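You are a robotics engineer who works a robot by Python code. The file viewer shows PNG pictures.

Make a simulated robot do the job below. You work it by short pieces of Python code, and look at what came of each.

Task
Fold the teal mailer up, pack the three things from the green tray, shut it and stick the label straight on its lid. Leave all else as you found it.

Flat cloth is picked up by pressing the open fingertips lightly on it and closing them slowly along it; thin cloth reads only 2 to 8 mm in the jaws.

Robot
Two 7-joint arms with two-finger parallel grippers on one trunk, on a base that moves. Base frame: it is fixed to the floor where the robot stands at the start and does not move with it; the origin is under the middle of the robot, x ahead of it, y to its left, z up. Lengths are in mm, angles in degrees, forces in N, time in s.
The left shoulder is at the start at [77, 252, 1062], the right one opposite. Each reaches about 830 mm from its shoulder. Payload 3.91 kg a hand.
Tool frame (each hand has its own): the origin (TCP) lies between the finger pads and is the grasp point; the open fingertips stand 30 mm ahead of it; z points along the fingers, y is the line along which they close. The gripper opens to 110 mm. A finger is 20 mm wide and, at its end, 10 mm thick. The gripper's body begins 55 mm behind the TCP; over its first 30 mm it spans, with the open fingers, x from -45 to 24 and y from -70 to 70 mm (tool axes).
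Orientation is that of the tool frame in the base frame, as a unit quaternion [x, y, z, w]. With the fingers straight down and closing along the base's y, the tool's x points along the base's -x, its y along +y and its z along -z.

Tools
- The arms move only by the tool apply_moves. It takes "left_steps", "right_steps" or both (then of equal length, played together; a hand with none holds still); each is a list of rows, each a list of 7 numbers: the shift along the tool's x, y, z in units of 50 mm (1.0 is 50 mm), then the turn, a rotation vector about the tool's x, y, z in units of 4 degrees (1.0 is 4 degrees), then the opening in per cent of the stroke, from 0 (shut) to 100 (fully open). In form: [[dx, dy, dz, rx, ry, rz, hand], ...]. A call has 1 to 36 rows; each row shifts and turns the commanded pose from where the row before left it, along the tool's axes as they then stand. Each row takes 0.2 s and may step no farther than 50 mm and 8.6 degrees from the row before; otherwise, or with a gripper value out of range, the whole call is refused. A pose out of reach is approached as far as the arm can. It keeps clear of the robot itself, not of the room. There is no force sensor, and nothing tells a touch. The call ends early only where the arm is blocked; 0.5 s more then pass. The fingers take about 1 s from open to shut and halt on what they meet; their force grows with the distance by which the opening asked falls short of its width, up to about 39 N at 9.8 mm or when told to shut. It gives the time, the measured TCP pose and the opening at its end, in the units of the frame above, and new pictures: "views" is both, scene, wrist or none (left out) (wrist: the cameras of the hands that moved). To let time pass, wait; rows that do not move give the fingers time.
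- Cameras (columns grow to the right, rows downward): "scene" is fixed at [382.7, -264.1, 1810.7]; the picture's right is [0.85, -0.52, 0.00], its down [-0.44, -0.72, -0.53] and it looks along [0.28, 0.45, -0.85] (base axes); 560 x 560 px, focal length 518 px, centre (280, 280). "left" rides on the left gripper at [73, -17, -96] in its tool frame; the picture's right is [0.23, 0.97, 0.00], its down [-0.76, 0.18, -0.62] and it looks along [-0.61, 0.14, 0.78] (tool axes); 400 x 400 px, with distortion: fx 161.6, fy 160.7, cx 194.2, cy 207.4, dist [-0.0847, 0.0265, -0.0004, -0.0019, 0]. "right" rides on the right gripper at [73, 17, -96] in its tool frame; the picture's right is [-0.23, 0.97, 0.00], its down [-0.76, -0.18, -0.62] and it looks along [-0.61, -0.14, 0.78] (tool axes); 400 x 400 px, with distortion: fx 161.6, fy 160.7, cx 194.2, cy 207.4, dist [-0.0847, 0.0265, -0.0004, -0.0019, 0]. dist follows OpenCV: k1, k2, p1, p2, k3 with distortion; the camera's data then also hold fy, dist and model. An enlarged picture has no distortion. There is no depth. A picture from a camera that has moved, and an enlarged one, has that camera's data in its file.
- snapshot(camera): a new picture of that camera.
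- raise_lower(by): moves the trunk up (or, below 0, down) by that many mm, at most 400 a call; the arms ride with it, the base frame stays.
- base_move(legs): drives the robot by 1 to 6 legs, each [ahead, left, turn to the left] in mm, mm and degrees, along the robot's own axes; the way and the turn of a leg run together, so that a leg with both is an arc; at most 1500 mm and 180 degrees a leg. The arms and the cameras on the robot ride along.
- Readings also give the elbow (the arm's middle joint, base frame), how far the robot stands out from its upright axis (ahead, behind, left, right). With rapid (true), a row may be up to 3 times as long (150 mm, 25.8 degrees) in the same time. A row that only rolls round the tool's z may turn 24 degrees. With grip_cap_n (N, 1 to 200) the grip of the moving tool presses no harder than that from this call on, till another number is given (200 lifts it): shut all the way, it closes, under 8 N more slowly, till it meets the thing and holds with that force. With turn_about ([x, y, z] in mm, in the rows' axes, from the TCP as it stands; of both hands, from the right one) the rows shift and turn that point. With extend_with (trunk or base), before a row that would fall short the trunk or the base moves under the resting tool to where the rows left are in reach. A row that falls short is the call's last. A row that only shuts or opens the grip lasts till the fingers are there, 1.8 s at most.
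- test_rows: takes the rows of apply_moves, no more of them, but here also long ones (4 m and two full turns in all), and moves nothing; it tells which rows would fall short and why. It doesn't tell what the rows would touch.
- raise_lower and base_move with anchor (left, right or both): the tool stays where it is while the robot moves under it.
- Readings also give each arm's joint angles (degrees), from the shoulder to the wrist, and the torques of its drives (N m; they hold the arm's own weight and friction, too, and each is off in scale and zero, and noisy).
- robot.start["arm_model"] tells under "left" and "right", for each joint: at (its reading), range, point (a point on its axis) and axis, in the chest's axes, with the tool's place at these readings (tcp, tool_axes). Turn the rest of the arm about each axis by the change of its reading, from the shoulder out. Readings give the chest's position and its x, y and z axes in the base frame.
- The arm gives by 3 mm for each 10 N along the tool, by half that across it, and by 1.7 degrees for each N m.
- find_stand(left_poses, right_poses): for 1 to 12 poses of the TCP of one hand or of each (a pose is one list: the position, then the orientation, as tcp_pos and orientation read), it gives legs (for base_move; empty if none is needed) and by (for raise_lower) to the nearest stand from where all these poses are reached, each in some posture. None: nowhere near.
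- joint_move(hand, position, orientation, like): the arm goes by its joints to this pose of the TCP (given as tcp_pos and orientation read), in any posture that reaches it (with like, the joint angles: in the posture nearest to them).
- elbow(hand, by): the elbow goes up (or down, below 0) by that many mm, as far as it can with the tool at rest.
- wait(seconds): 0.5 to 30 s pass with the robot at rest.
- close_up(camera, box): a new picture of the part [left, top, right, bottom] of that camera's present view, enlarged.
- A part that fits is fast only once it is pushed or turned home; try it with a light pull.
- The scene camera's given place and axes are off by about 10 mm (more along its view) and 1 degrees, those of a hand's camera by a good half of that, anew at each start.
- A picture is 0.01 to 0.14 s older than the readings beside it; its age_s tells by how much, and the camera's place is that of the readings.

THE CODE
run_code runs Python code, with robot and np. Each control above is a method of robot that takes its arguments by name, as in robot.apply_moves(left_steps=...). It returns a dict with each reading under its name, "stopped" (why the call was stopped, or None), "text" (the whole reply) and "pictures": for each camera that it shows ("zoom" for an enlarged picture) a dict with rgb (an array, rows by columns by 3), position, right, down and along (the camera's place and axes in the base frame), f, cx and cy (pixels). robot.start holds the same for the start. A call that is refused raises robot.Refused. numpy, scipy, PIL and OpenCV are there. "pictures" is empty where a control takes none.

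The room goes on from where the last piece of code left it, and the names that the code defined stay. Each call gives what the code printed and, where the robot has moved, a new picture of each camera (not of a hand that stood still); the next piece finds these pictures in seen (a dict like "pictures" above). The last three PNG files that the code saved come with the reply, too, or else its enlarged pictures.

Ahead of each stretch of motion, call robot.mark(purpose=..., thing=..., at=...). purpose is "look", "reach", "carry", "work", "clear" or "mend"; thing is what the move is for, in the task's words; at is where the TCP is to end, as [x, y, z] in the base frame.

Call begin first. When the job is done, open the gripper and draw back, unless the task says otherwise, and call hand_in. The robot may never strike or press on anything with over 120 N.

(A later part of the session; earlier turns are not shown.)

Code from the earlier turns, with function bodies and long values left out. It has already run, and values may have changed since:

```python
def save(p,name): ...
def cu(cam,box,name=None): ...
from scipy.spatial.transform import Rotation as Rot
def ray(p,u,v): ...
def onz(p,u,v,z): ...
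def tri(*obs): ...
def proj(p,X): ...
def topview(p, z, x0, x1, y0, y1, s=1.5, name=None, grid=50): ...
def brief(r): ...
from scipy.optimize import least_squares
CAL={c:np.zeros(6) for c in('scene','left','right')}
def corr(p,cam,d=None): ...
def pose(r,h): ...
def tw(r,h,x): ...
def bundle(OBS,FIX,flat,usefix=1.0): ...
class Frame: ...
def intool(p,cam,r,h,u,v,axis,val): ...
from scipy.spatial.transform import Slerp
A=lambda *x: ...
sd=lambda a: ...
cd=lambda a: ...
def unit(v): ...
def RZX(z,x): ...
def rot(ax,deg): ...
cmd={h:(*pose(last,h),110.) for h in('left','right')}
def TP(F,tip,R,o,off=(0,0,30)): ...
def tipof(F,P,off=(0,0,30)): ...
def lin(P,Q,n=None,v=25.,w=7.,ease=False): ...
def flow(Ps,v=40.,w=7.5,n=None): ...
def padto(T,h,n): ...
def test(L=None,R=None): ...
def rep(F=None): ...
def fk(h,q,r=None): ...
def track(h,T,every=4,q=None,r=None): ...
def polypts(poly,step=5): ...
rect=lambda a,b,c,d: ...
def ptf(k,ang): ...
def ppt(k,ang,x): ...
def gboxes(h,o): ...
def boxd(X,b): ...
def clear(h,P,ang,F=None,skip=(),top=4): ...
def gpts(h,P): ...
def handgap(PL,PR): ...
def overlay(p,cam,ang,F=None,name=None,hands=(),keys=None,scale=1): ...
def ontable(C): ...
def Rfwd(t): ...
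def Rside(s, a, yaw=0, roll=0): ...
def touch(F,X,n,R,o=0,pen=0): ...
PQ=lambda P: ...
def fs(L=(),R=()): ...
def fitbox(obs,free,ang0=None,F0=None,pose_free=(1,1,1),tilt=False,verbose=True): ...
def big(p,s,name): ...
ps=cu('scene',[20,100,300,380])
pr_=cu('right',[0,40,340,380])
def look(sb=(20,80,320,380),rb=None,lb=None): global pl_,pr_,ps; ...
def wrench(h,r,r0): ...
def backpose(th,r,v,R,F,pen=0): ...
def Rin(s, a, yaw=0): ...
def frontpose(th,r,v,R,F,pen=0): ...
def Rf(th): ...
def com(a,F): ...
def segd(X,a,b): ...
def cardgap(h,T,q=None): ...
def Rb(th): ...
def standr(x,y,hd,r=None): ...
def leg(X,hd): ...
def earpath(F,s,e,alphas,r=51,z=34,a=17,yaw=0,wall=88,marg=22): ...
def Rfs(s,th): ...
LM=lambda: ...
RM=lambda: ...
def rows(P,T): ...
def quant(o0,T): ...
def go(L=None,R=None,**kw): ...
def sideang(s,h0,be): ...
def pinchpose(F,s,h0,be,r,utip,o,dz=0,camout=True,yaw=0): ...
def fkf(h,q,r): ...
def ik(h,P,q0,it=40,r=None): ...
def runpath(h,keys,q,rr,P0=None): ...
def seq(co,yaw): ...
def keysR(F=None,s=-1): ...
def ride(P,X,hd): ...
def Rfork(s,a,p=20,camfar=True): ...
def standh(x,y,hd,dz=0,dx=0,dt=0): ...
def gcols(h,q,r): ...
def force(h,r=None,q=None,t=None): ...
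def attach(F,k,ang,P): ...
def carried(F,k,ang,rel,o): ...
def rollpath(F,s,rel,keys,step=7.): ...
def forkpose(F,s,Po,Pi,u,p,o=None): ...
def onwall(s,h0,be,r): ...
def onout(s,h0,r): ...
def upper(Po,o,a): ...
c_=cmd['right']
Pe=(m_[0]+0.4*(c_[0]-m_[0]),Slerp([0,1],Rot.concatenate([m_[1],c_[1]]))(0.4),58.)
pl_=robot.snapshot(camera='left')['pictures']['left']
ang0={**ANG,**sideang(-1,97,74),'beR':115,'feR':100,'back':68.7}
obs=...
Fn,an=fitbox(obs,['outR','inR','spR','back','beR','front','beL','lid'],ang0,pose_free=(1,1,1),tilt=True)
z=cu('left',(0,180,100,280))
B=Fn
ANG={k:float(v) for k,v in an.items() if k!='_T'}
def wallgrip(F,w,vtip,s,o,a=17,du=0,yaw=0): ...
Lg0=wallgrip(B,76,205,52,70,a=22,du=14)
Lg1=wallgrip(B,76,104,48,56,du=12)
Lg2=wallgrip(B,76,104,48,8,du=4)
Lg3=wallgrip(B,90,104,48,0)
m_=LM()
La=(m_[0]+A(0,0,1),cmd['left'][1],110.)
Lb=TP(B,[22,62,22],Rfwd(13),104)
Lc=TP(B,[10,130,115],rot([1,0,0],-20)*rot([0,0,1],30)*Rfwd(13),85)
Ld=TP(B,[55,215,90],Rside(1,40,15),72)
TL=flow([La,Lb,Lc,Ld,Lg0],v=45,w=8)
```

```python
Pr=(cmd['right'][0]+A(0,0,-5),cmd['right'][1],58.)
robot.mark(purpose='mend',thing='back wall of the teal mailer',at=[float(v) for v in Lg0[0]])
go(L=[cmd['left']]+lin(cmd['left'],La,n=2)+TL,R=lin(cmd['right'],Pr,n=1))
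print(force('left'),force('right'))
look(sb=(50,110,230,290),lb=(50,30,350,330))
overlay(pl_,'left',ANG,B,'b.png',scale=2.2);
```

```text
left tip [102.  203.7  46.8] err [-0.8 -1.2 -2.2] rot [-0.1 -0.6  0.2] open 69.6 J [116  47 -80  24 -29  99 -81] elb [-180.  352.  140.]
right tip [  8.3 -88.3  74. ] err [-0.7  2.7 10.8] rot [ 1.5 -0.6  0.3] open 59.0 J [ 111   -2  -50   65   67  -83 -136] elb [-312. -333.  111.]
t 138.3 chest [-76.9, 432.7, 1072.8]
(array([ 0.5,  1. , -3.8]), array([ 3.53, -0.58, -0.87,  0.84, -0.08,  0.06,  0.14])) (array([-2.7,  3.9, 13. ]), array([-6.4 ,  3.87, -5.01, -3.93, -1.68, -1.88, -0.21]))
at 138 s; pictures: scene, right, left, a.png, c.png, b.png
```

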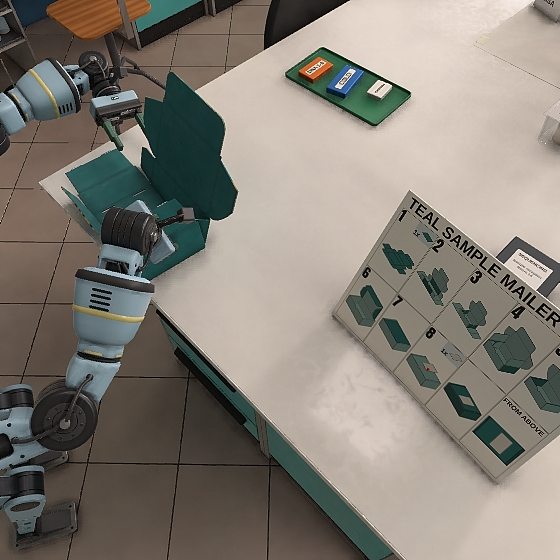

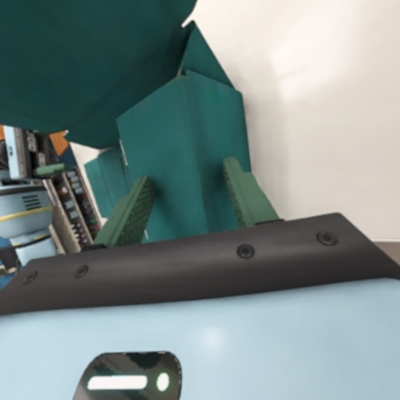

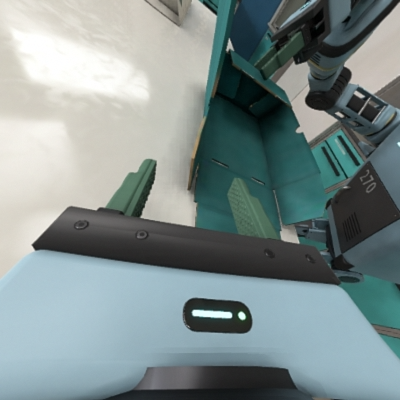

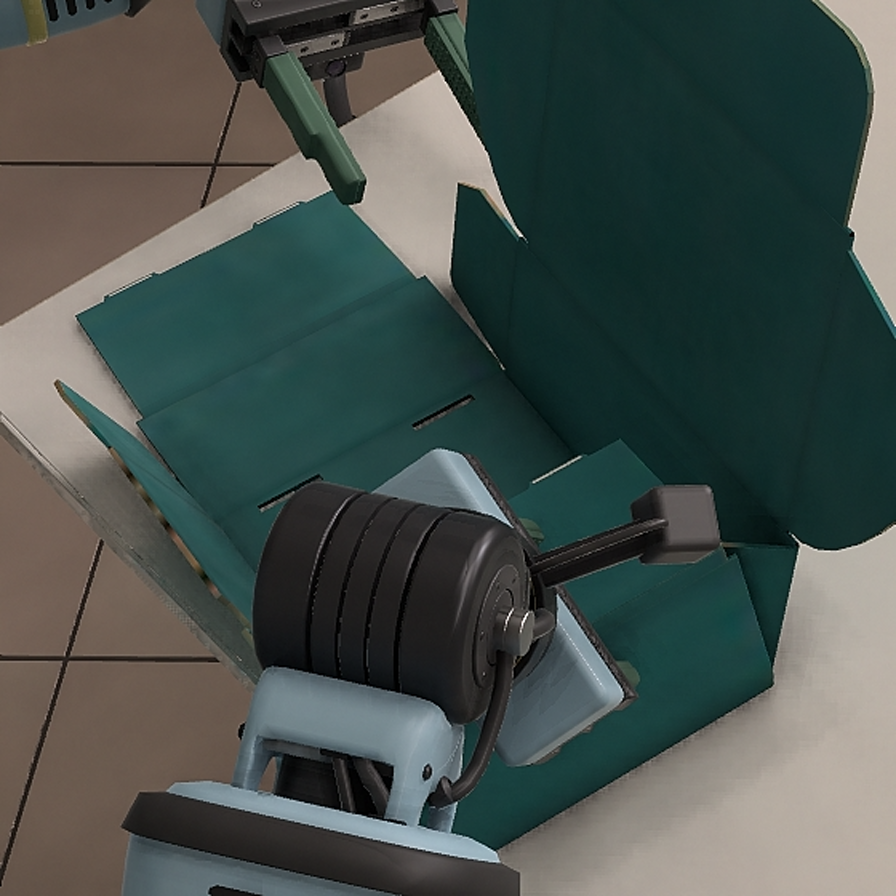

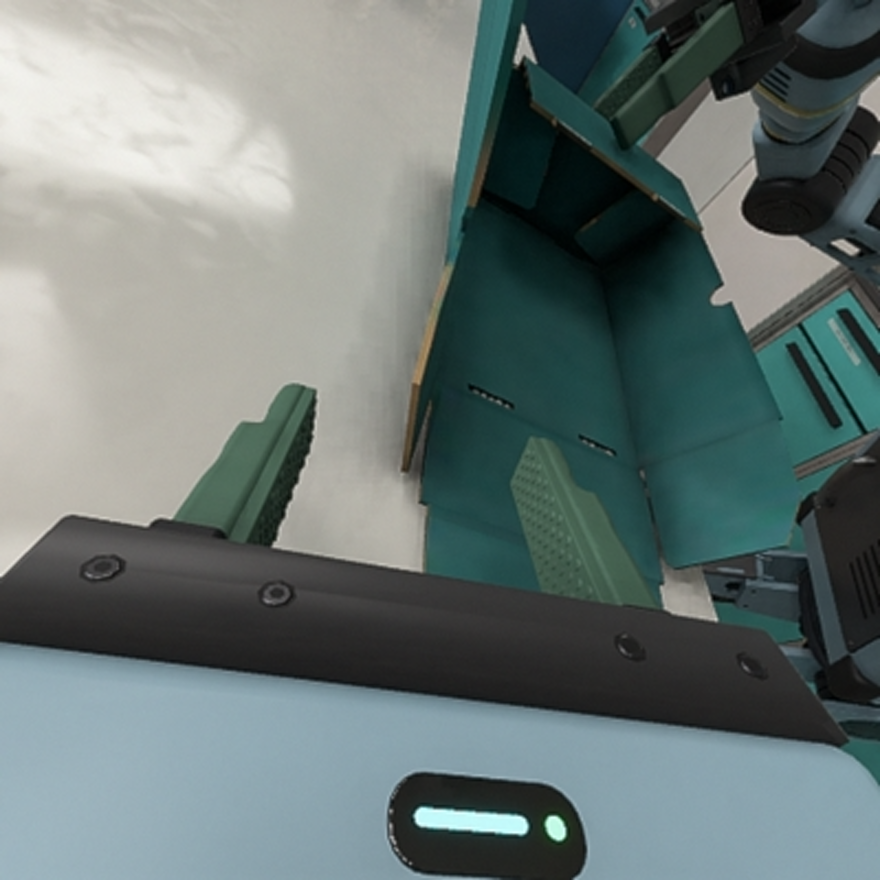

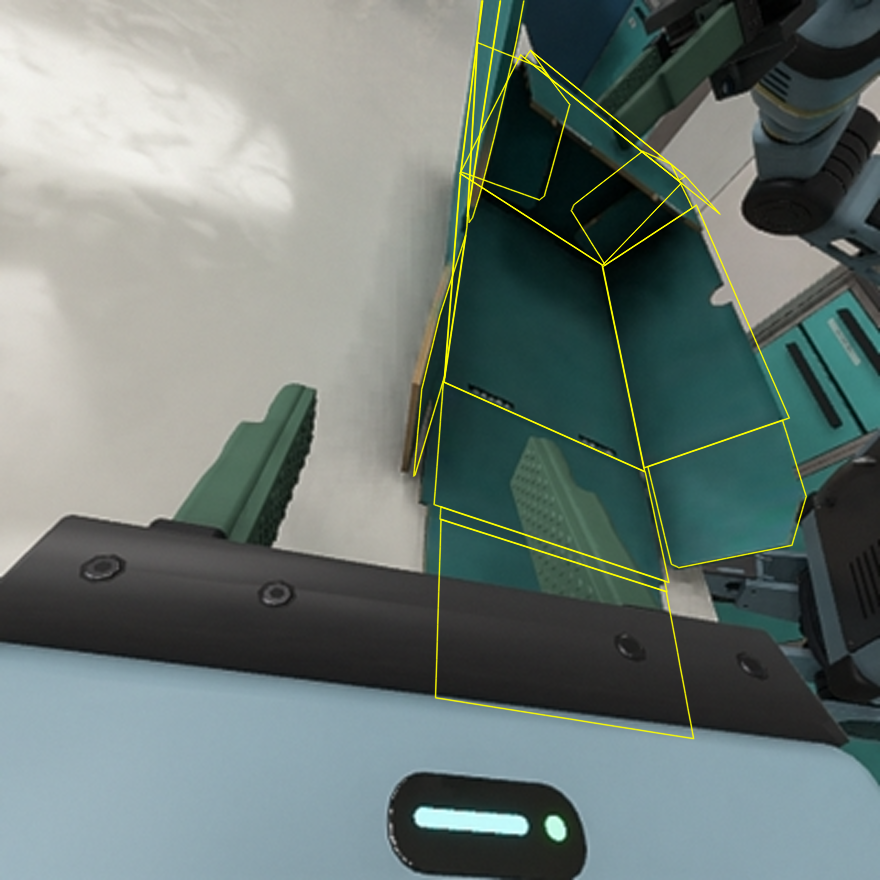

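```python
oL=('left',pl_,2.2,{'C':(597,445),'D':(491,396),'I2':(421,503),'I':(661,583),'F':(645,468),'E':(604,267),'FL':(779,419),'J':(788,545),'S0':(406,468),'S1':(415,385),'G':(701,229),'G2':(531,102),'K0':(576,236),'P0':(530,209)})
oS=('scene',ps,1.6,{'G2':(620,439),'R':(737,560),('outR',76.5,-117.5,-2.5):(774,684),'BR':(796,542),'J':(58,382),'S1':(458,183),'S0':(451,283),'H':(77,317),'M':(503,368),'TR':(849,228),'U':(329,191),'I2':(426,276),'I':(137,421),'D':(443,411),'C':(290,492)})
fr=['outR','inR','back','beR','feR','front','beL','feL']
FL_,aL=fitbox([oL],fr,ANG,tilt=False)
FS_,aS=fitbox([oS],['outR','inR','back','front','beL','lid'],ANG,tilt=False)
print(FS_.l(FL_.w([76,114,0])),FS_.l(FL_.w([-76,-114,0])))
FL2,aL2=fitbox([oL],fr,ANG,tilt=True)
print(CAL)
```

```text
l C 0.7; l D 0.7; l I2 1.4; l I 1.2; l F 2.6; l E 0.8; l FL 2.5; l J 1.1; l S0 2.3; l S1 0.8; l G 0.7; l G2 1.0; l K0 0.2; l P0 0.2; 
frame in TF [103.1  28.5   0. ] yaw -7.1 dz,pitch,roll [ 0. -0.  0.] {'back': 70.1, 'front': 71.4, 'lid': 0.4, 'flR': 0.0, 'flL': 0.7, 'beL': -8.4, 'beR': 126.8, 'outR': 94.1, 'outL': 0.4, 'feL': -4.5, 'feR': 121.2, 'spR': 30.7, 'inR': 56.7}
s G2 0.8; s R 0.9; s ('outR', 76.5, -117.5, -2.5) 0.8; s BR 0.2; s J 0.7; s S1 0.8; s S0 0.5; s H 1.2; s M 2.3; s TR 1.0; s U 1.3; s I2 1.9; s I 0.2; s D 0.7; s C 0.5; 
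frame in TF [100.4  26.3   0. ] yaw -6.09 dz,pitch,roll [0. 0. 0.] {'back': 69.7, 'front': 70.1, 'lid': 0.2, 'flR': 0.0, 'flL': 0.7, 'beL': -7.9, 'beR': 115.7, 'outR': 94.3, 'outL': 0.4, 'feL': -5.2, 'feR': 100.0, 'spR': 30.7, 'inR': 50.7}
[ 80.52 115.15   0.  ] [ -75.48 -110.13    0.  ]
l C 0.6; l D 0.3; l I2 1.3; l I 0.8; l F 2.4; l E 0.5; l FL 2.5; l J 1.1; l S0 2.6; l S1 0.1; l G 0.2; l G2 0.6; l K0 0.4; l P0 0.4; 
frame in TF [102.3  27.6   0. ] yaw -7.16 dz,pitch,roll [-1.  -0.5 -0. ] {'back': 70.0, 'front': 70.9, 'lid': 0.4, 'flR': 0.0, 'flL': 0.7, 'beL': -8.0, 'beR': 126.1, 'outR': 94.7, 'outL': 0.4, 'feL': -5.9, 'feR': 121.0, 'spR': 30.7, 'inR': 55.3}
{'scene': array([ 1.75, -9.45,  5.94,  0.78, -1.06, -0.35]), 'left': array([-3.4 ,  4.16, -4.07, -0.7 ,  0.57, -0.07]), 'right': array([ 5.64,  4.78, 13.69,  0.06,  0.28, -0.15])}
at 138 s; pictures: none, as the robot has not moved
```

```python
B=FS_;ANG={k:float(v) for k,v in aS.items()};ANG.update(beR=120,feR=120,front=70.7,back=70)
Lg1=wallgrip(B,73,106,50,44,du=7);Lg2=wallgrip(B,73,106,50,0,du=4.5)
TL=lin(cmd['left'],Lg1,n=5,ease=True)+lin(Lg1,Lg2,n=4)+[Lg2]
print([clear('left',P,ANG,top=2) for P in TL[2:6]])
robot.mark(purpose='mend',thing='back wall of the teal mailer',at=[float(v) for v in Lg2[0]])
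go(L=TL)
print(force('left'),force('right'))
look(sb=(50,110,230,290),lb=(50,30,350,330))
def palmfork(F,s,h0,be,p,fw,back=0,gap=0,xc=-18):
    C=F.w(ppt('front',{'front':fw},[-153.5,s*114.5,-3]))
    def mk(x):
        Po=onout(s,h0,x[0]);Pi=onwall(s,h0,be,x[1]);d=(Pi-Po)/np.linalg.norm(Pi-Po);return forkpose(F,s,Po,Pi+d*gap,x[2]-back,p)
    def res(x):
        P=mk(x);q=P[1].inv().apply(C-F.R.apply([back,0,0])-P[0]);return [q[0]-xc,0.3*((78.5-x[0])-(x[1]+5)),q[2]+55]
    x=least_squares(res,[35,45,0]).x;return mk(x),x
for be,p in((70,67),(80,64),(90,62),(105,59),(120,57),(140,55),(160,54),(177,54)):
    P,x=palmfork(B,-1,89,be,p,84)
    print(be,p,x.round(0),round(P[2]),clear('right',P,{**ANG,'back':90,'front':84,'beR':90,'feR':90,**sideang(-1,89,be)},skip=[('tip+1','outR'),('tip-1','inR'),('tip+1','beR'),('tip+1','feR')],top=5))
```

```text
[[(12.7, 'body2', 'table'), (16.7, 'body', 'table')], [(9.1, 'body2', 'table'), (13.6, 'body', 'table')], [(5.8, 'body', 'beL'), (6.6, 'body2', 'table')], [(5.7, 'body', 'beL'), (6.6, 'body2', 'table')]]
left tip [ 95.5 105.6  46.7] err [ 0.5 -0.4  0.3] rot [-0.1  0.2 -0.2] open 2.5 J [111  48 -76  46 -25  81 -71] elb [-189.  362.  117.]
right tip [  8.4 -88.6  72.2] err [-0.5  2.2  9. ] rot [ 1.5 -0.5  0.2] open 59.2 J [ 111   -2  -50   65   66  -83 -136] elb [-312. -333.  111.]
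t 141.6 chest [-77.1, 432.6, 1072.8]
(array([-2.4,  2. , -0.7]), array([ 2.25, -0.86, -1.32,  0.27, -0.56, -0.62, -0.06])) (array([-0.3,  3.3, 11.5]), array([-5.84,  3.04, -4.65, -3.1 , -1.12, -1.89, -0.21]))
70 67 [21. 53. -4.] 98 [(-0.2, 'body', 'front'), (0.8, 'body', 'feR'), (5.1, 'body', 'outR'), (8.3, 'body', 'spR'), (8.7, 'fing-1', 'inR')]
80 64 [21. 53. -6.] 93 [(-0.2, 'body', 'front'), (0.9, 'body', 'feR'), (4.7, 'body', 'outR'), (7.9, 'body', 'spR'), (8.4, 'body', 'inR')]
90 62 [22. 51. -7.] 85 [(-0.2, 'body', 'front'), (1.0, 'body', 'feR'), (4.5, 'body', 'outR'), (7.6, 'body', 'spR'), (8.2, 'body', 'inR')]
105 59 [23. 50. -9.] 73 [(-0.3, 'body', 'front'), (1.1, 'body', 'feR'), (4.2, 'body', 'outR'), (7.2, 'body', 'spR'), (7.8, 'body', 'inR')]
120 57 [ 25.  48. -10.] 60 [(-0.3, 'body', 'front'), (1.3, 'body', 'feR'), (4.1, 'body', 'outR'), (6.4, 'fing-1', 'inR'), (7.0, 'body', 'spR')]
140 55 [ 27.  47. -11.] 43 [(-0.4, 'body', 'front'), (1.4, 'body', 'feR'), (3.9, 'fing-1', 'inR'), (4.0, 'body', 'outR'), (6.8, 'car-1', 'inR')]
160 54 [ 28.  45. -12.] 27 [(-2.6, 'car-1', 'inR'), (-2.6, 'car-1', 'spR'), (-0.6, 'fing-1', 'inR'), (-0.6, 'fing-1', 'spR'), (-0.4, 'body', 'front')]
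177 54 [ 27.  47. -12.] 13 [(-8.8, 'fing-1', 'outR'), (-8.7, 'fing-1', 'feR'), (-7.9, 'car-1', 'outR'), (-7.3, 'fing-1', 'inR'), (-7.2, 'car-1', 'spR')]
at 142 s; pictures: scene, left, a.png, c.png
```

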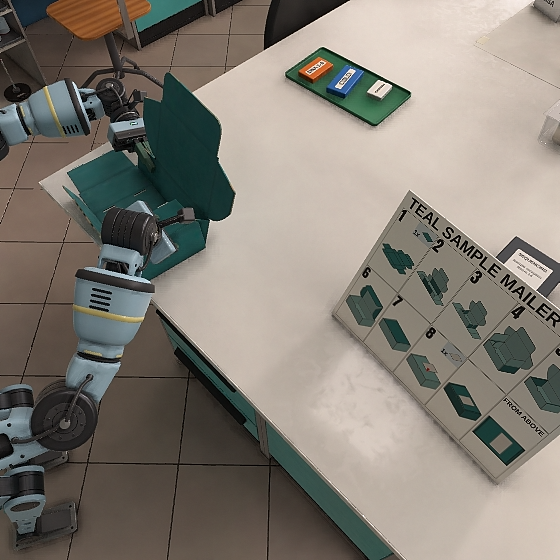

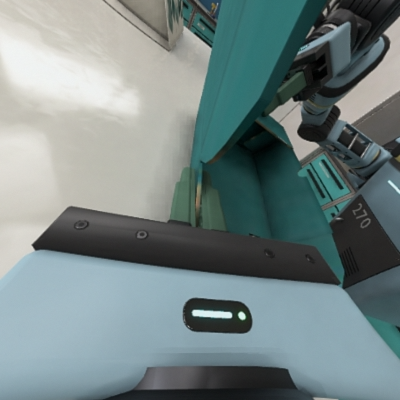

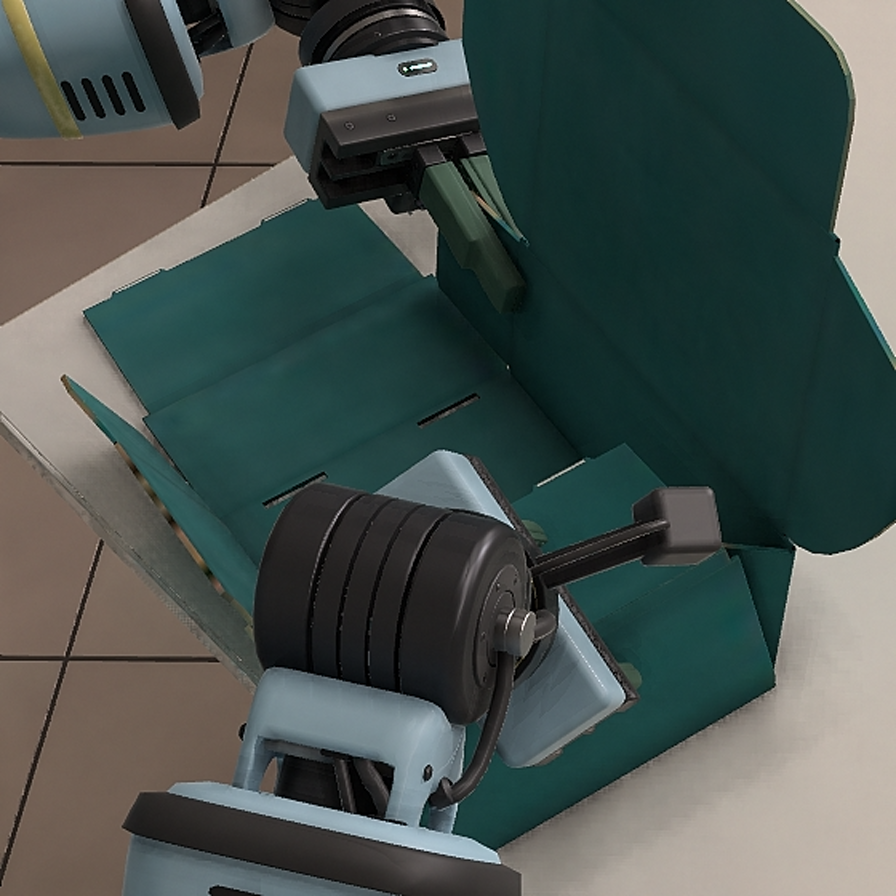

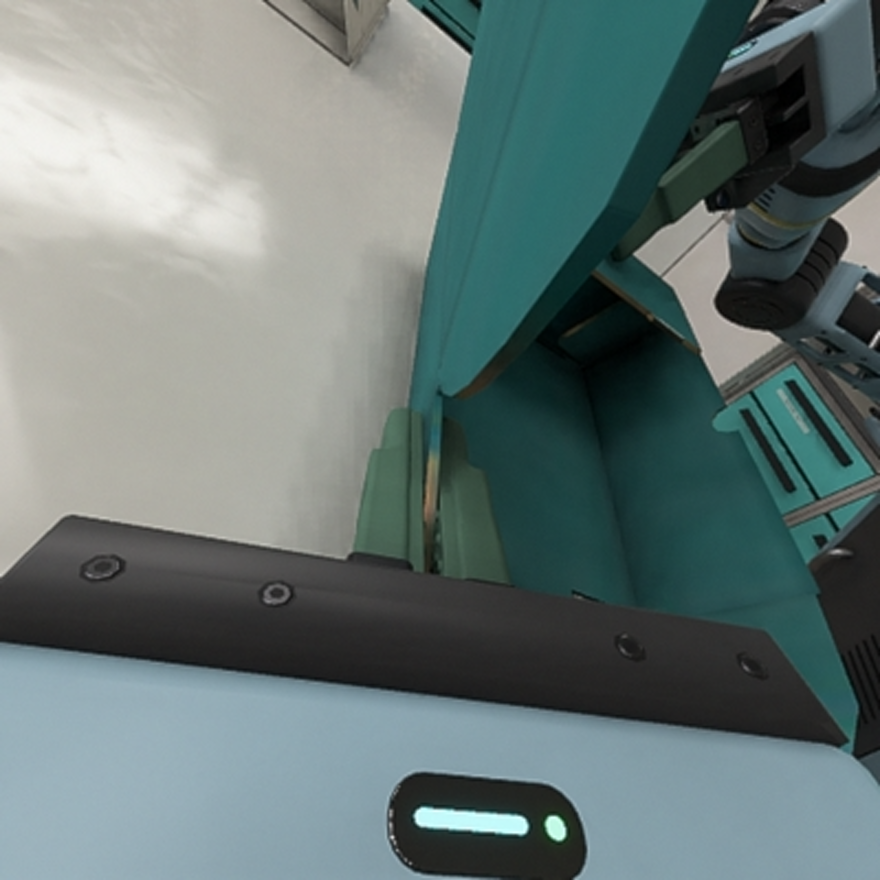

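```python
oS=('scene',ps,1.6,{'G2':(624,444),'R':(739,560),('outR',76.5,-117.5,-2.5):(776,685),'BR':(794,547),'J':(65,377),'H':(84,315),'M':(508,368),'TR':(835,235),'I2':(433,275),'I':(144,419),'D':(448,409),'C':(295,490)})
B,aS=fitbox([oS],['outR','inR','back','front','lid'],{**ANG,'beL':0},tilt=False);ANG={k:float(v) for k,v in aS.items()}
def palmfork(F,s,h0,be,p,fw,back=0,gap=0,xc=-18):
    C=F.w(ppt('front',{'front':fw},[-153.5,s*114.5,-3]))
    def mk(x,bk=0,g=0):
        Po=onout(s,h0,x[0]);Pi=onwall(s,h0,be,x[1]);d=(Pi-Po)/np.linalg.norm(Pi-Po);return forkpose(F,s,Po,Pi+d*g,x[2]-bk,p)
    def res(x):
        P=mk(x);q=P[1].inv().apply(C-P[0]);return [q[0]-xc,0.5*q[1],q[2]+55]
    x=least_squares(res,[35,40,0]).x;return mk(x,back,gap),x
SK=[('tip+1','outR'),('tip-1','inR'),('tip+1','beR'),('tip+1','feR')]
BP=((72,70),(90,66),(105,63),(120,60),(140,57),(160,55),(175,54))
for be,p in BP:
    P,x=palmfork(B,-1,89,be,p,84)
    print(be,p,x.round(0),round(P[2]),clear('right',P,{**ANG,'back':90,'front':84,'beR':90,'feR':90,**sideang(-1,89,be)},skip=SK,top=5))
Pc,x=palmfork(B,-1,88,72,70,84,gap=2);Pb,_=palmfork(B,-1,88,72,70,84,back=26,gap=3)
Po,Pi=onout(-1,88,x[0]),onwall(-1,88,70,x[1])
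Pa=forkpose(B,-1,Po,Pi,-4,30);Pa2=forkpose(B,-1,Po,Pi,-24,50)
TR=lin(cmd['right'],Pa,n=4)+flow([Pa,Pa2,Pb],w=7)+lin(Pb,Pc,n=4,ease=True)
print(len(TR),test(R=TR))
print([clear('right',P,{**ANG,'back':88,'feR':100,**sideang(-1,88,72)},skip=SK,top=1)[0] for P in TR[3:]])
track('right',TR+[palmfork(B,-1,89,be,p,84)[0] for be,p in BP],every=3)
relL=attach(B,'back',ANG,cmd['left']);print(relL[0],relL[1].as_matrix().T.round(2))
```

```text
s G2 0.8; s R 0.5; s ('outR', 76.5, -117.5, -2.5) 0.3; s BR 0.4; s J 0.4; s H 1.6; s M 2.7; s TR 1.0; s I2 1.7; s I 0.7; s D 1.3; s C 0.6; 
frame in TF [101.6  25.3   0. ] yaw -6.65 dz,pitch,roll [ 0. -0. -0.] {'back': 71.4, 'front': 70.9, 'lid': 0.8, 'flR': 0.0, 'flL': 0.7, 'beL': 0.0, 'beR': 120.0, 'outR': 95.1, 'outL': 0.4, 'feL': -5.2, 'feR': 120.0, 'spR': 30.7, 'inR': 52.6}
72 70 [30. 45. -3.] 83 [(-0.1, 'body', 'front'), (0.7, 'body', 'feR'), (5.5, 'body', 'outR'), (7.4, 'fing-1', 'inR'), (8.0, 'fing+1', 'outR')]
90 66 [31. 45. -5.] 74 [(-0.2, 'body', 'front'), (0.9, 'body', 'feR'), (5.1, 'body', 'outR'), (8.0, 'fing-1', 'inR'), (8.2, 'fing+1', 'outR')]
105 63 [32. 45. -6.] 65 [(-0.2, 'body', 'front'), (1.1, 'body', 'feR'), (4.8, 'body', 'outR'), (7.6, 'fing-1', 'inR'), (7.8, 'fing+1', 'outR')]
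120 60 [32. 46. -8.] 55 [(-0.3, 'body', 'front'), (1.3, 'body', 'feR'), (4.6, 'body', 'outR'), (6.8, 'fing+1', 'outR'), (6.8, 'fing-1', 'inR')]
140 57 [ 33.  46. -10.] 41 [(-0.3, 'body', 'front'), (1.5, 'body', 'feR'), (4.5, 'body', 'outR'), (5.3, 'fing+1', 'outR'), (5.5, 'fing-1', 'inR')]
160 55 [ 33.  46. -11.] 25 [(-0.4, 'body', 'front'), (1.6, 'body', 'feR'), (2.9, 'fing+1', 'outR'), (3.1, 'fing-1', 'inR'), (4.1, 'car+1', 'outR')]
175 54 [ 33.  46. -12.] 13 [(-1.2, 'car+1', 'outR'), (-1.1, 'car+1', 'spR'), (-0.4, 'body', 'front'), (0.4, 'fing+1', 'outR'), (0.7, 'car-1', 'inR')]
16 every row is in reach
[(19.4, 'fing+1', 'outR'), (18.3, 'fing+1', 'outR'), (16.9, 'fing+1', 'outR'), (15.6, 'fing+1', 'outR'), (12.1, 'body', 'front'), (11.2, 'body', 'front'), (10.4, 'body', 'front'), (9.6, 'body', 'front'), (7.8, 'fing+1', 'outR'), (3.8, 'body', 'front'), (-3.5, 'body', 'front'), (-10.7, 'body', 'front'), (-15.7, 'body', 'front')]
r 0 [ 106.    1.  -48.   70.   67.  -79. -135.] err 0.0 elbow [-320. -350.   88.] wrist [ -83. -209.  227.]
r 3 [  93.    6.  -39.   79.   71.  -66. -132.] err 0.0 elbow [-351. -373.   18.] wrist [-105. -262.  168.]
r 6 [  86.   10.  -42.   97.   50.  -59. -114.] err 0.0 elbow [-377. -386.  -18.] wrist [-167. -235.  152.]
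r 9 [ 79.   7. -44. 107.  21. -59. -99.] err 0.0 elbow [-397. -365.  -55.] wrist [-216. -194.  127.]
r 12 [ 75.   4. -45. 108.   5. -59. -94.] err 0.0 elbow [-405. -340.  -72.] wrist [-227. -167.  111.]
r 15 [ 77.   3. -45. 103.   6. -57. -94.] err 0.0 elbow [-396. -336.  -64.] wrist [-206. -167.  111.]
r 18 [  85.    6.  -51.  102.   16.  -65. -105.] err 0.0 elbow [-372. -361.  -25.] wrist [-198. -164.  135.]
r 21 [  98.    5.  -60.   96.   23.  -81. -120.] err 0.0 elbow [-340. -364.   35.] wrist [-186. -131.  166.]
r 22 [ 101.    4.  -63.   95.   23.  -85. -124.] err 0.0 elbow [-333. -360.   49.] wrist [-184. -118.  169.]
[135.34 136.51  -1.63] [[ 0.96 -0.29  0.02]
 [-0.03 -0.01  1.  ]
 [-0.29 -0.96 -0.02]]
at 142 s; pictures: scene
```

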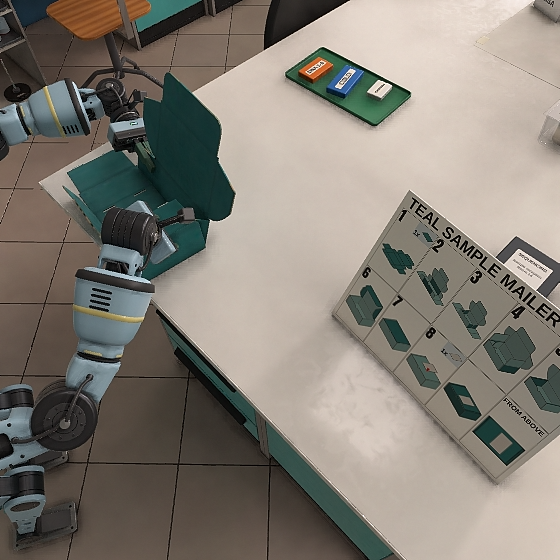

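```python
ws=np.interp(np.arange(1,9)/8,[0,0.15,0.85,1],[0,0.08,0.92,1])
TL=[cmd['left']]*3
for t in ws:
    P=carried(B,'back',{'back':ANG['back']+t*(88-ANG['back'])},relL,0);TL.append((P[0]+A(0,0,-1.5*t),P[1],0.))
robot.mark(purpose='mend',thing='front and back wall of the teal mailer',at=[float(v) for v in Pc[0]])
go(L=TL,R=TR)
print(force('left'),force('right'))
look(sb=(60,140,240,320),rb=(50,30,350,330),lb=(150,0,400,250))
```

```text
left tip [ 80.2 110.4  47.4] err [ 1.5  2.7 -0.3] rot [-0.2 -0.5  0.4] open 2.5 J [109  57 -75  62 -26  69 -84] elb [-220.  406.  118.]
right tip [  -0.4 -104.8   70.4] err [-0.9 -1.   0.9] rot [-0.2  0.2  0.1] open 88.3 J [ 76   2 -44 104   6 -57 -95] elb [-397. -339.  -65.]
t 145.3 chest [-76.4, 431.3, 1074.0]
(array([3.5, 3.8, 0.5]), array([ 1.01, -2.38, -2.24,  2.5 , -0.51,  0.48,  0.19])) (array([-3.9, -4.8, -1. ]), array([ 0.95, -1.99, -1.51,  0.3 ,  0.16,  0.94,  0.08]))
at 145 s; pictures: scene, right, left, a.png, b.png, c.png
```

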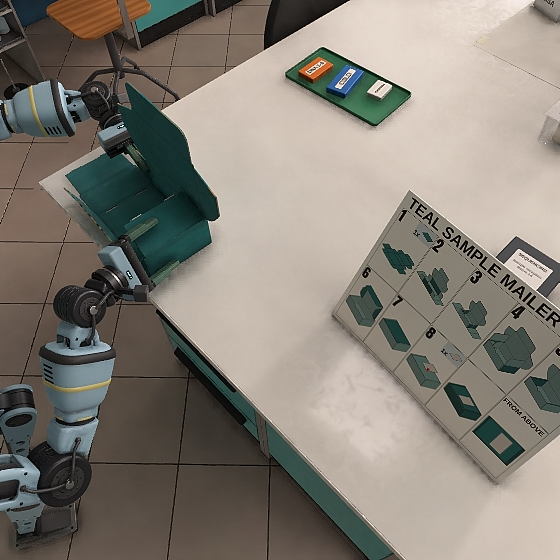

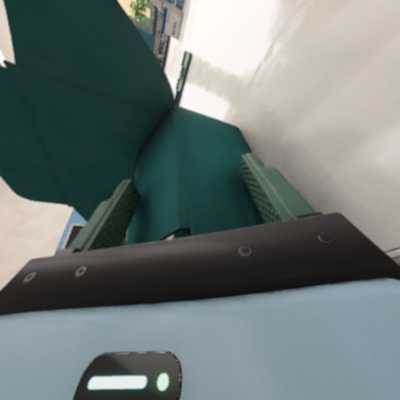

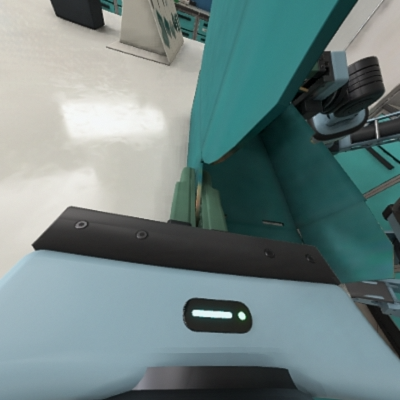

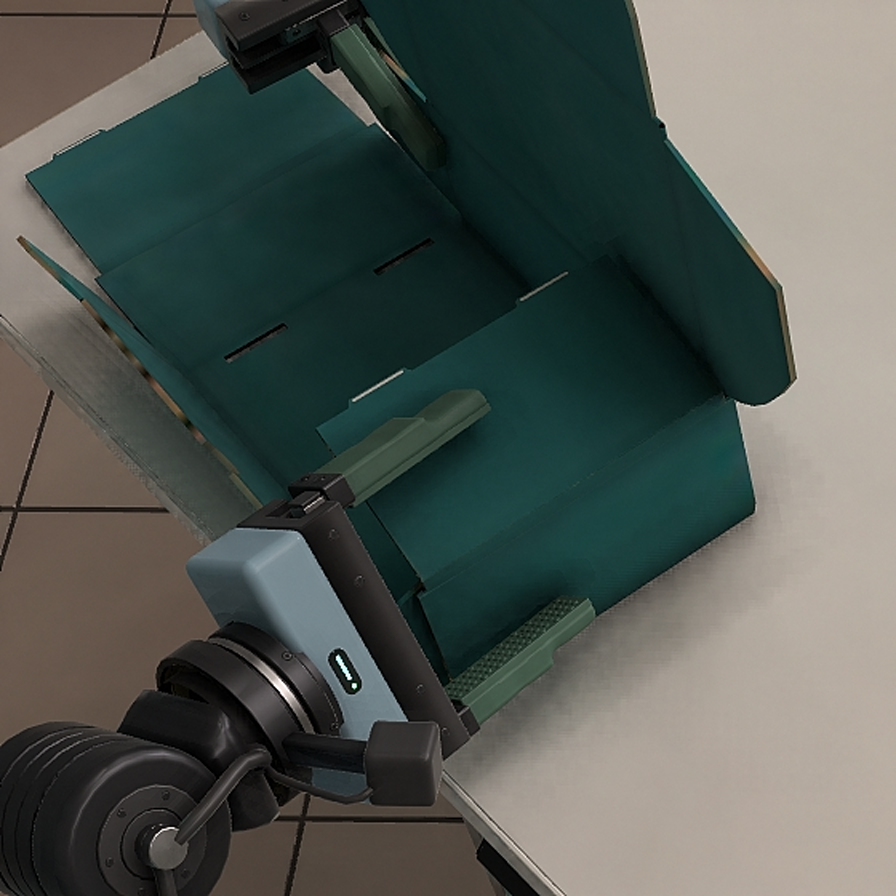

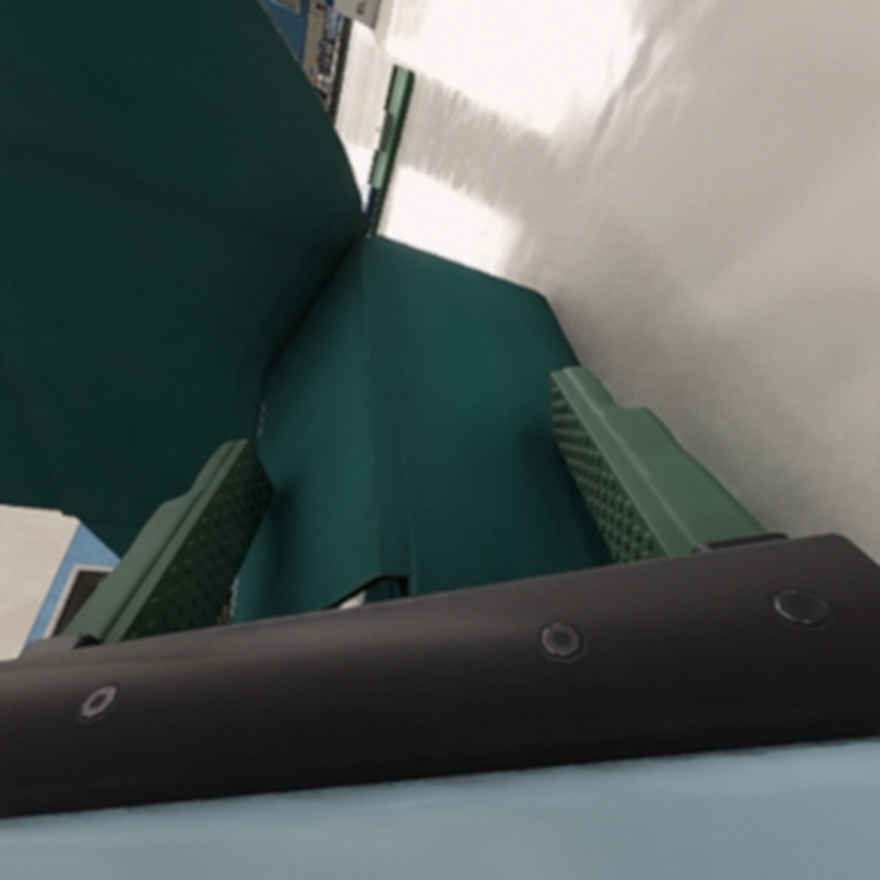

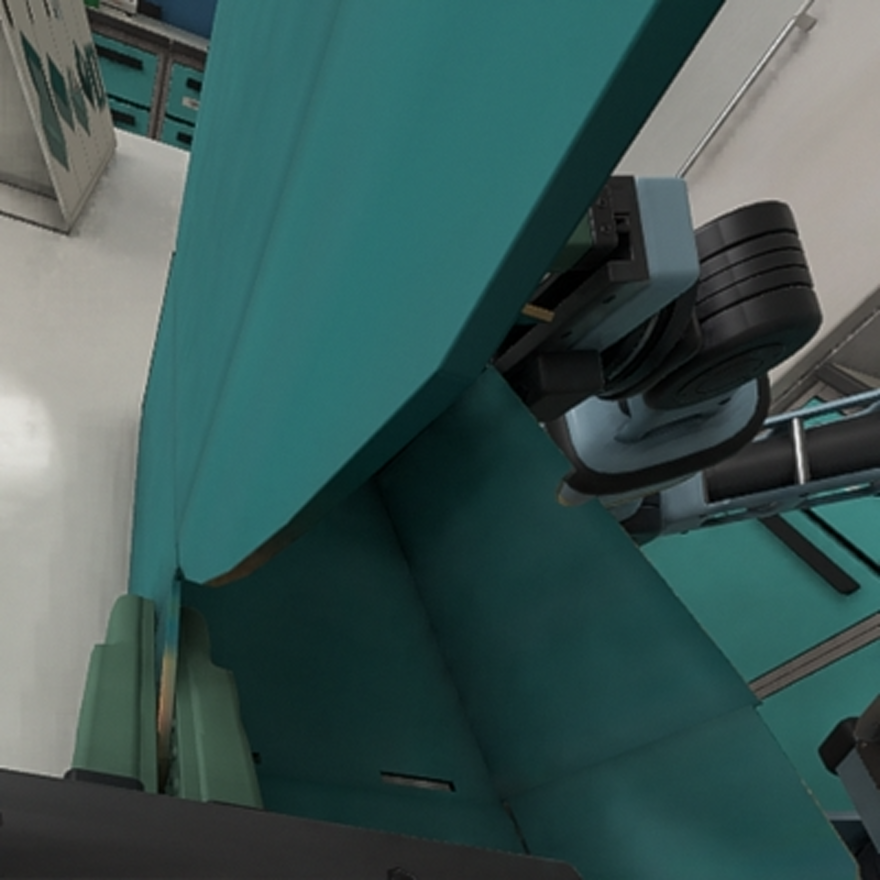

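```python
oS=('scene',ps,1.6,{'G':(317,429),'O':(421,596),('outR',76.5,-117.5,-2.5):(755,512),'J':(20,238),'H':(27,177),'TR':(660,122),'I':(96,279),'D':(404,257),'C':(256,343),'Q':(778,283)})
oR=('right',pr_,2.2,{'O':(409,577),'R':(378,235),('outR',76.5,-117.5,-2.5):(544,294)})
Fn,an=fitbox([oS,oR],['outR','inR','back','front','lid'],{**ANG,'back':88,'front':80,**sideang(-1,88,72),'feR':90,'beR':90},tilt=True)
overlay(ps,'scene',an,Fn,'a.png',scale=1.6)
overlay(pl_,'left',an,Fn,'c.png',scale=2.2,hands=[('right',RM())],keys=['front','feR','base','inR'])
P=RM();C=Fn.w(ppt('front',an,[-153.5,-114.5,-3]));print(P[1].inv().apply(C-P[0]),tipof(Fn,P),tipof(Fn,LM()))
z=cu('scene',(120,235,170,285));big(z,1.6,'b.png')
```

```text
s G 0.2; s O 1.0; s ('outR', 76.5, -117.5, -2.5) 0.7; s J 0.2; s H 0.5; s TR 0.1; s I 0.3; s D 0.8; s C 0.4; s Q 0.4; r O 1.1; r R 1.0; r ('outR', 76.5, -117.5, -2.5) 0.3; 
frame in TF [112.  23.   0.] yaw -3.09 dz,pitch,roll [-0.4 -0.3 -0.1] {'back': 92.0, 'front': 70.6, 'lid': -3.1, 'flR': 0.0, 'flL': 0.7, 'beL': 0.0, 'beR': 90.0, 'outR': 88.1, 'outL': 0.4, 'feL': -5.2, 'feR': 90.0, 'spR': 36.0, 'inR': 36.7}
[-15.32   8.36 -54.22] [ -17.48 -102.86   70.4 ] [ 76.36 106.93  47.41]
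at 145 s; pictures: a.png, c.png, b.png
```

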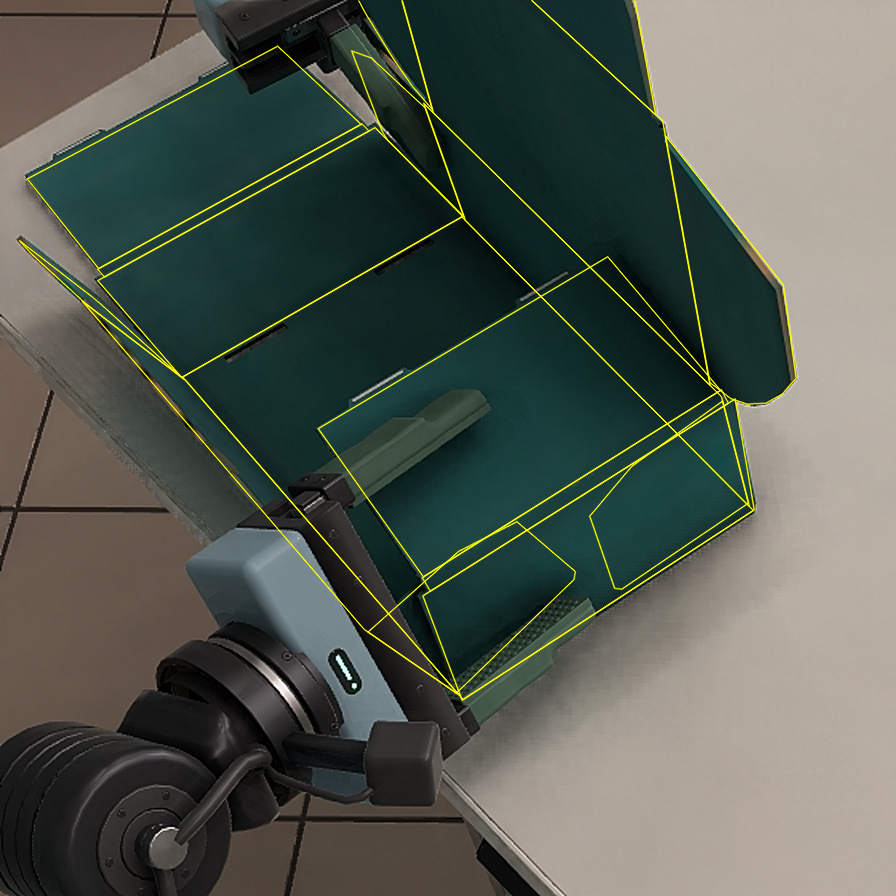

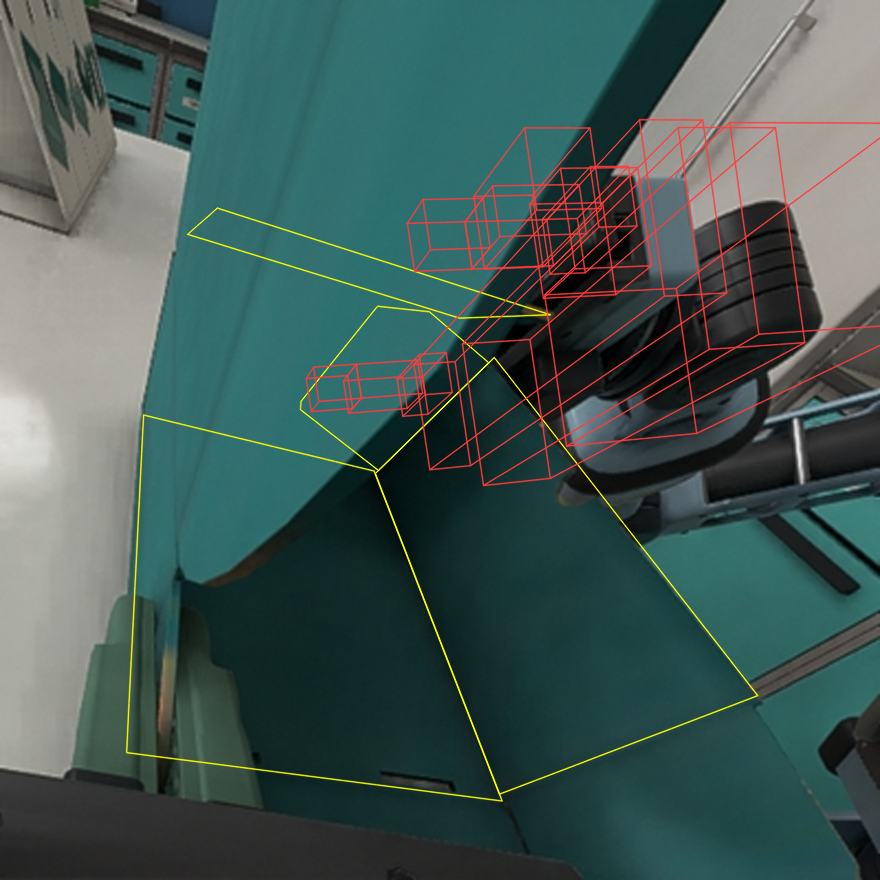

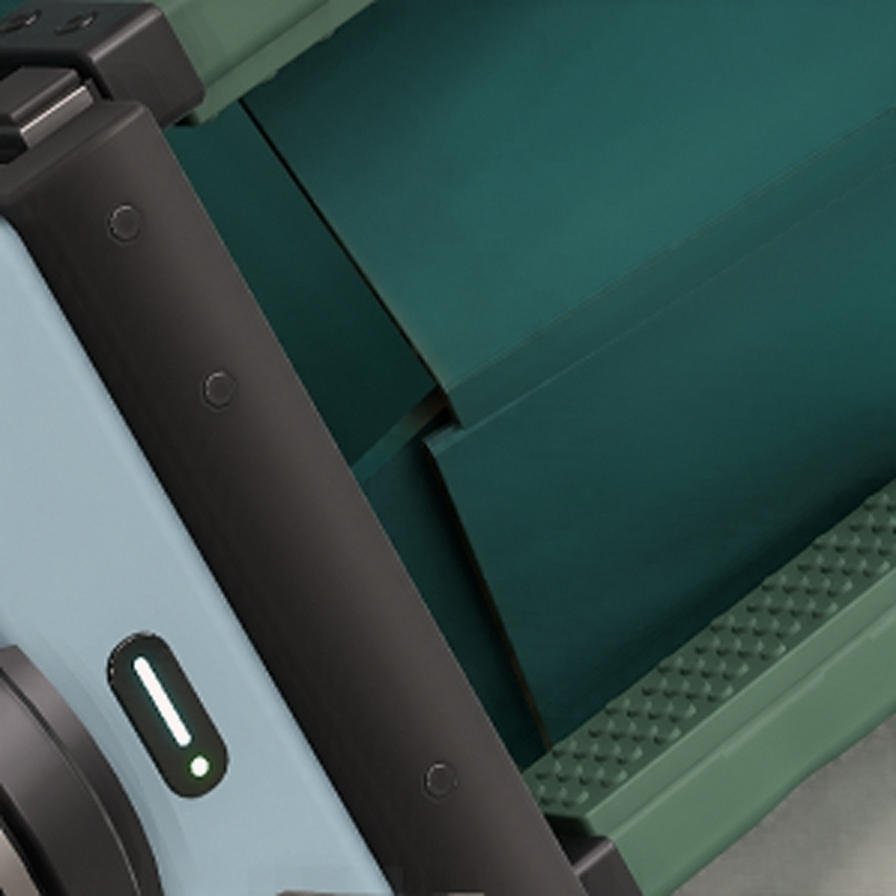

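```python
Bprev=B;B=Fn;ANG={k:float(v) for k,v in an.items() if k!='_T'}
Ps,x=palmfork(B,-1,85,68,79,84,gap=3);print(x,Ps[2],tipof(B,Ps))
Pm,x=palmfork(B,-1,85,68,75,74,gap=3);print(x,Pm[2],tipof(B,Pm))
print(clear('right',Ps,{**ANG,'front':84,**sideang(-1,85,70)},skip=SK,top=6))
TR=flow([cmd['right'],Pm,Ps],n=8)
print(test(R=TR))
robot.mark(purpose='mend',thing='front wall of the teal mailer',at=[float(v) for v in Ps[0]])
go(R=TR)
print(force('left'),force('right'))
look(sb=(60,140,240,320),rb=(50,30,350,330))
overlay(ps,'scene',{**ANG,'front':84,**sideang(-1,85,70)},B,'c.png',scale=1.6);
```

```text
[45.22 34.1  -0.63] 67.03822480655472 [   1.28 -115.03   77.44]
[ 29.75  44.65 -14.63] 88.64050694621329 [ -12.04 -109.72   71.79]
[(-0.1, 'body', 'front'), (0.5, 'body', 'feR'), (4.3, 'fing+1', 'outR'), (5.7, 'body', 'outR'), (5.7, 'body', 'table'), (7.4, 'fing-1', 'inR')]
every row is in reach
left tip [ 76.6 106.8  47.5] err [ 1.8  2.5 -0.4] rot [-0.6 -0.5  0.5] open 2.5 J [108  57 -75  62 -26  69 -84] elb [-205.  421.  118.]
right tip [   0.8 -114.2   78.1] err [-0.4  0.8  0.9] rot [-0.3  0.3  0.1] open 66.8 J [ 75   0 -42 100  -1 -51 -91] elb [-429. -296.  -72.]
t 147.3 chest [-76.3, 431.5, 1074.0]
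(array([3.5, 3.7, 0.6]), array([ 1.14, -2.51, -2.4 ,  2.37, -0.65,  0.59,  0.18])) (array([ 0. , -1.2, -0.6]), array([ 0.46, -0.35, -0.88,  0.43, -0.25,  0.69,  0.03]))
at 147 s; pictures: scene, right, a.png, b.png, c.png
```

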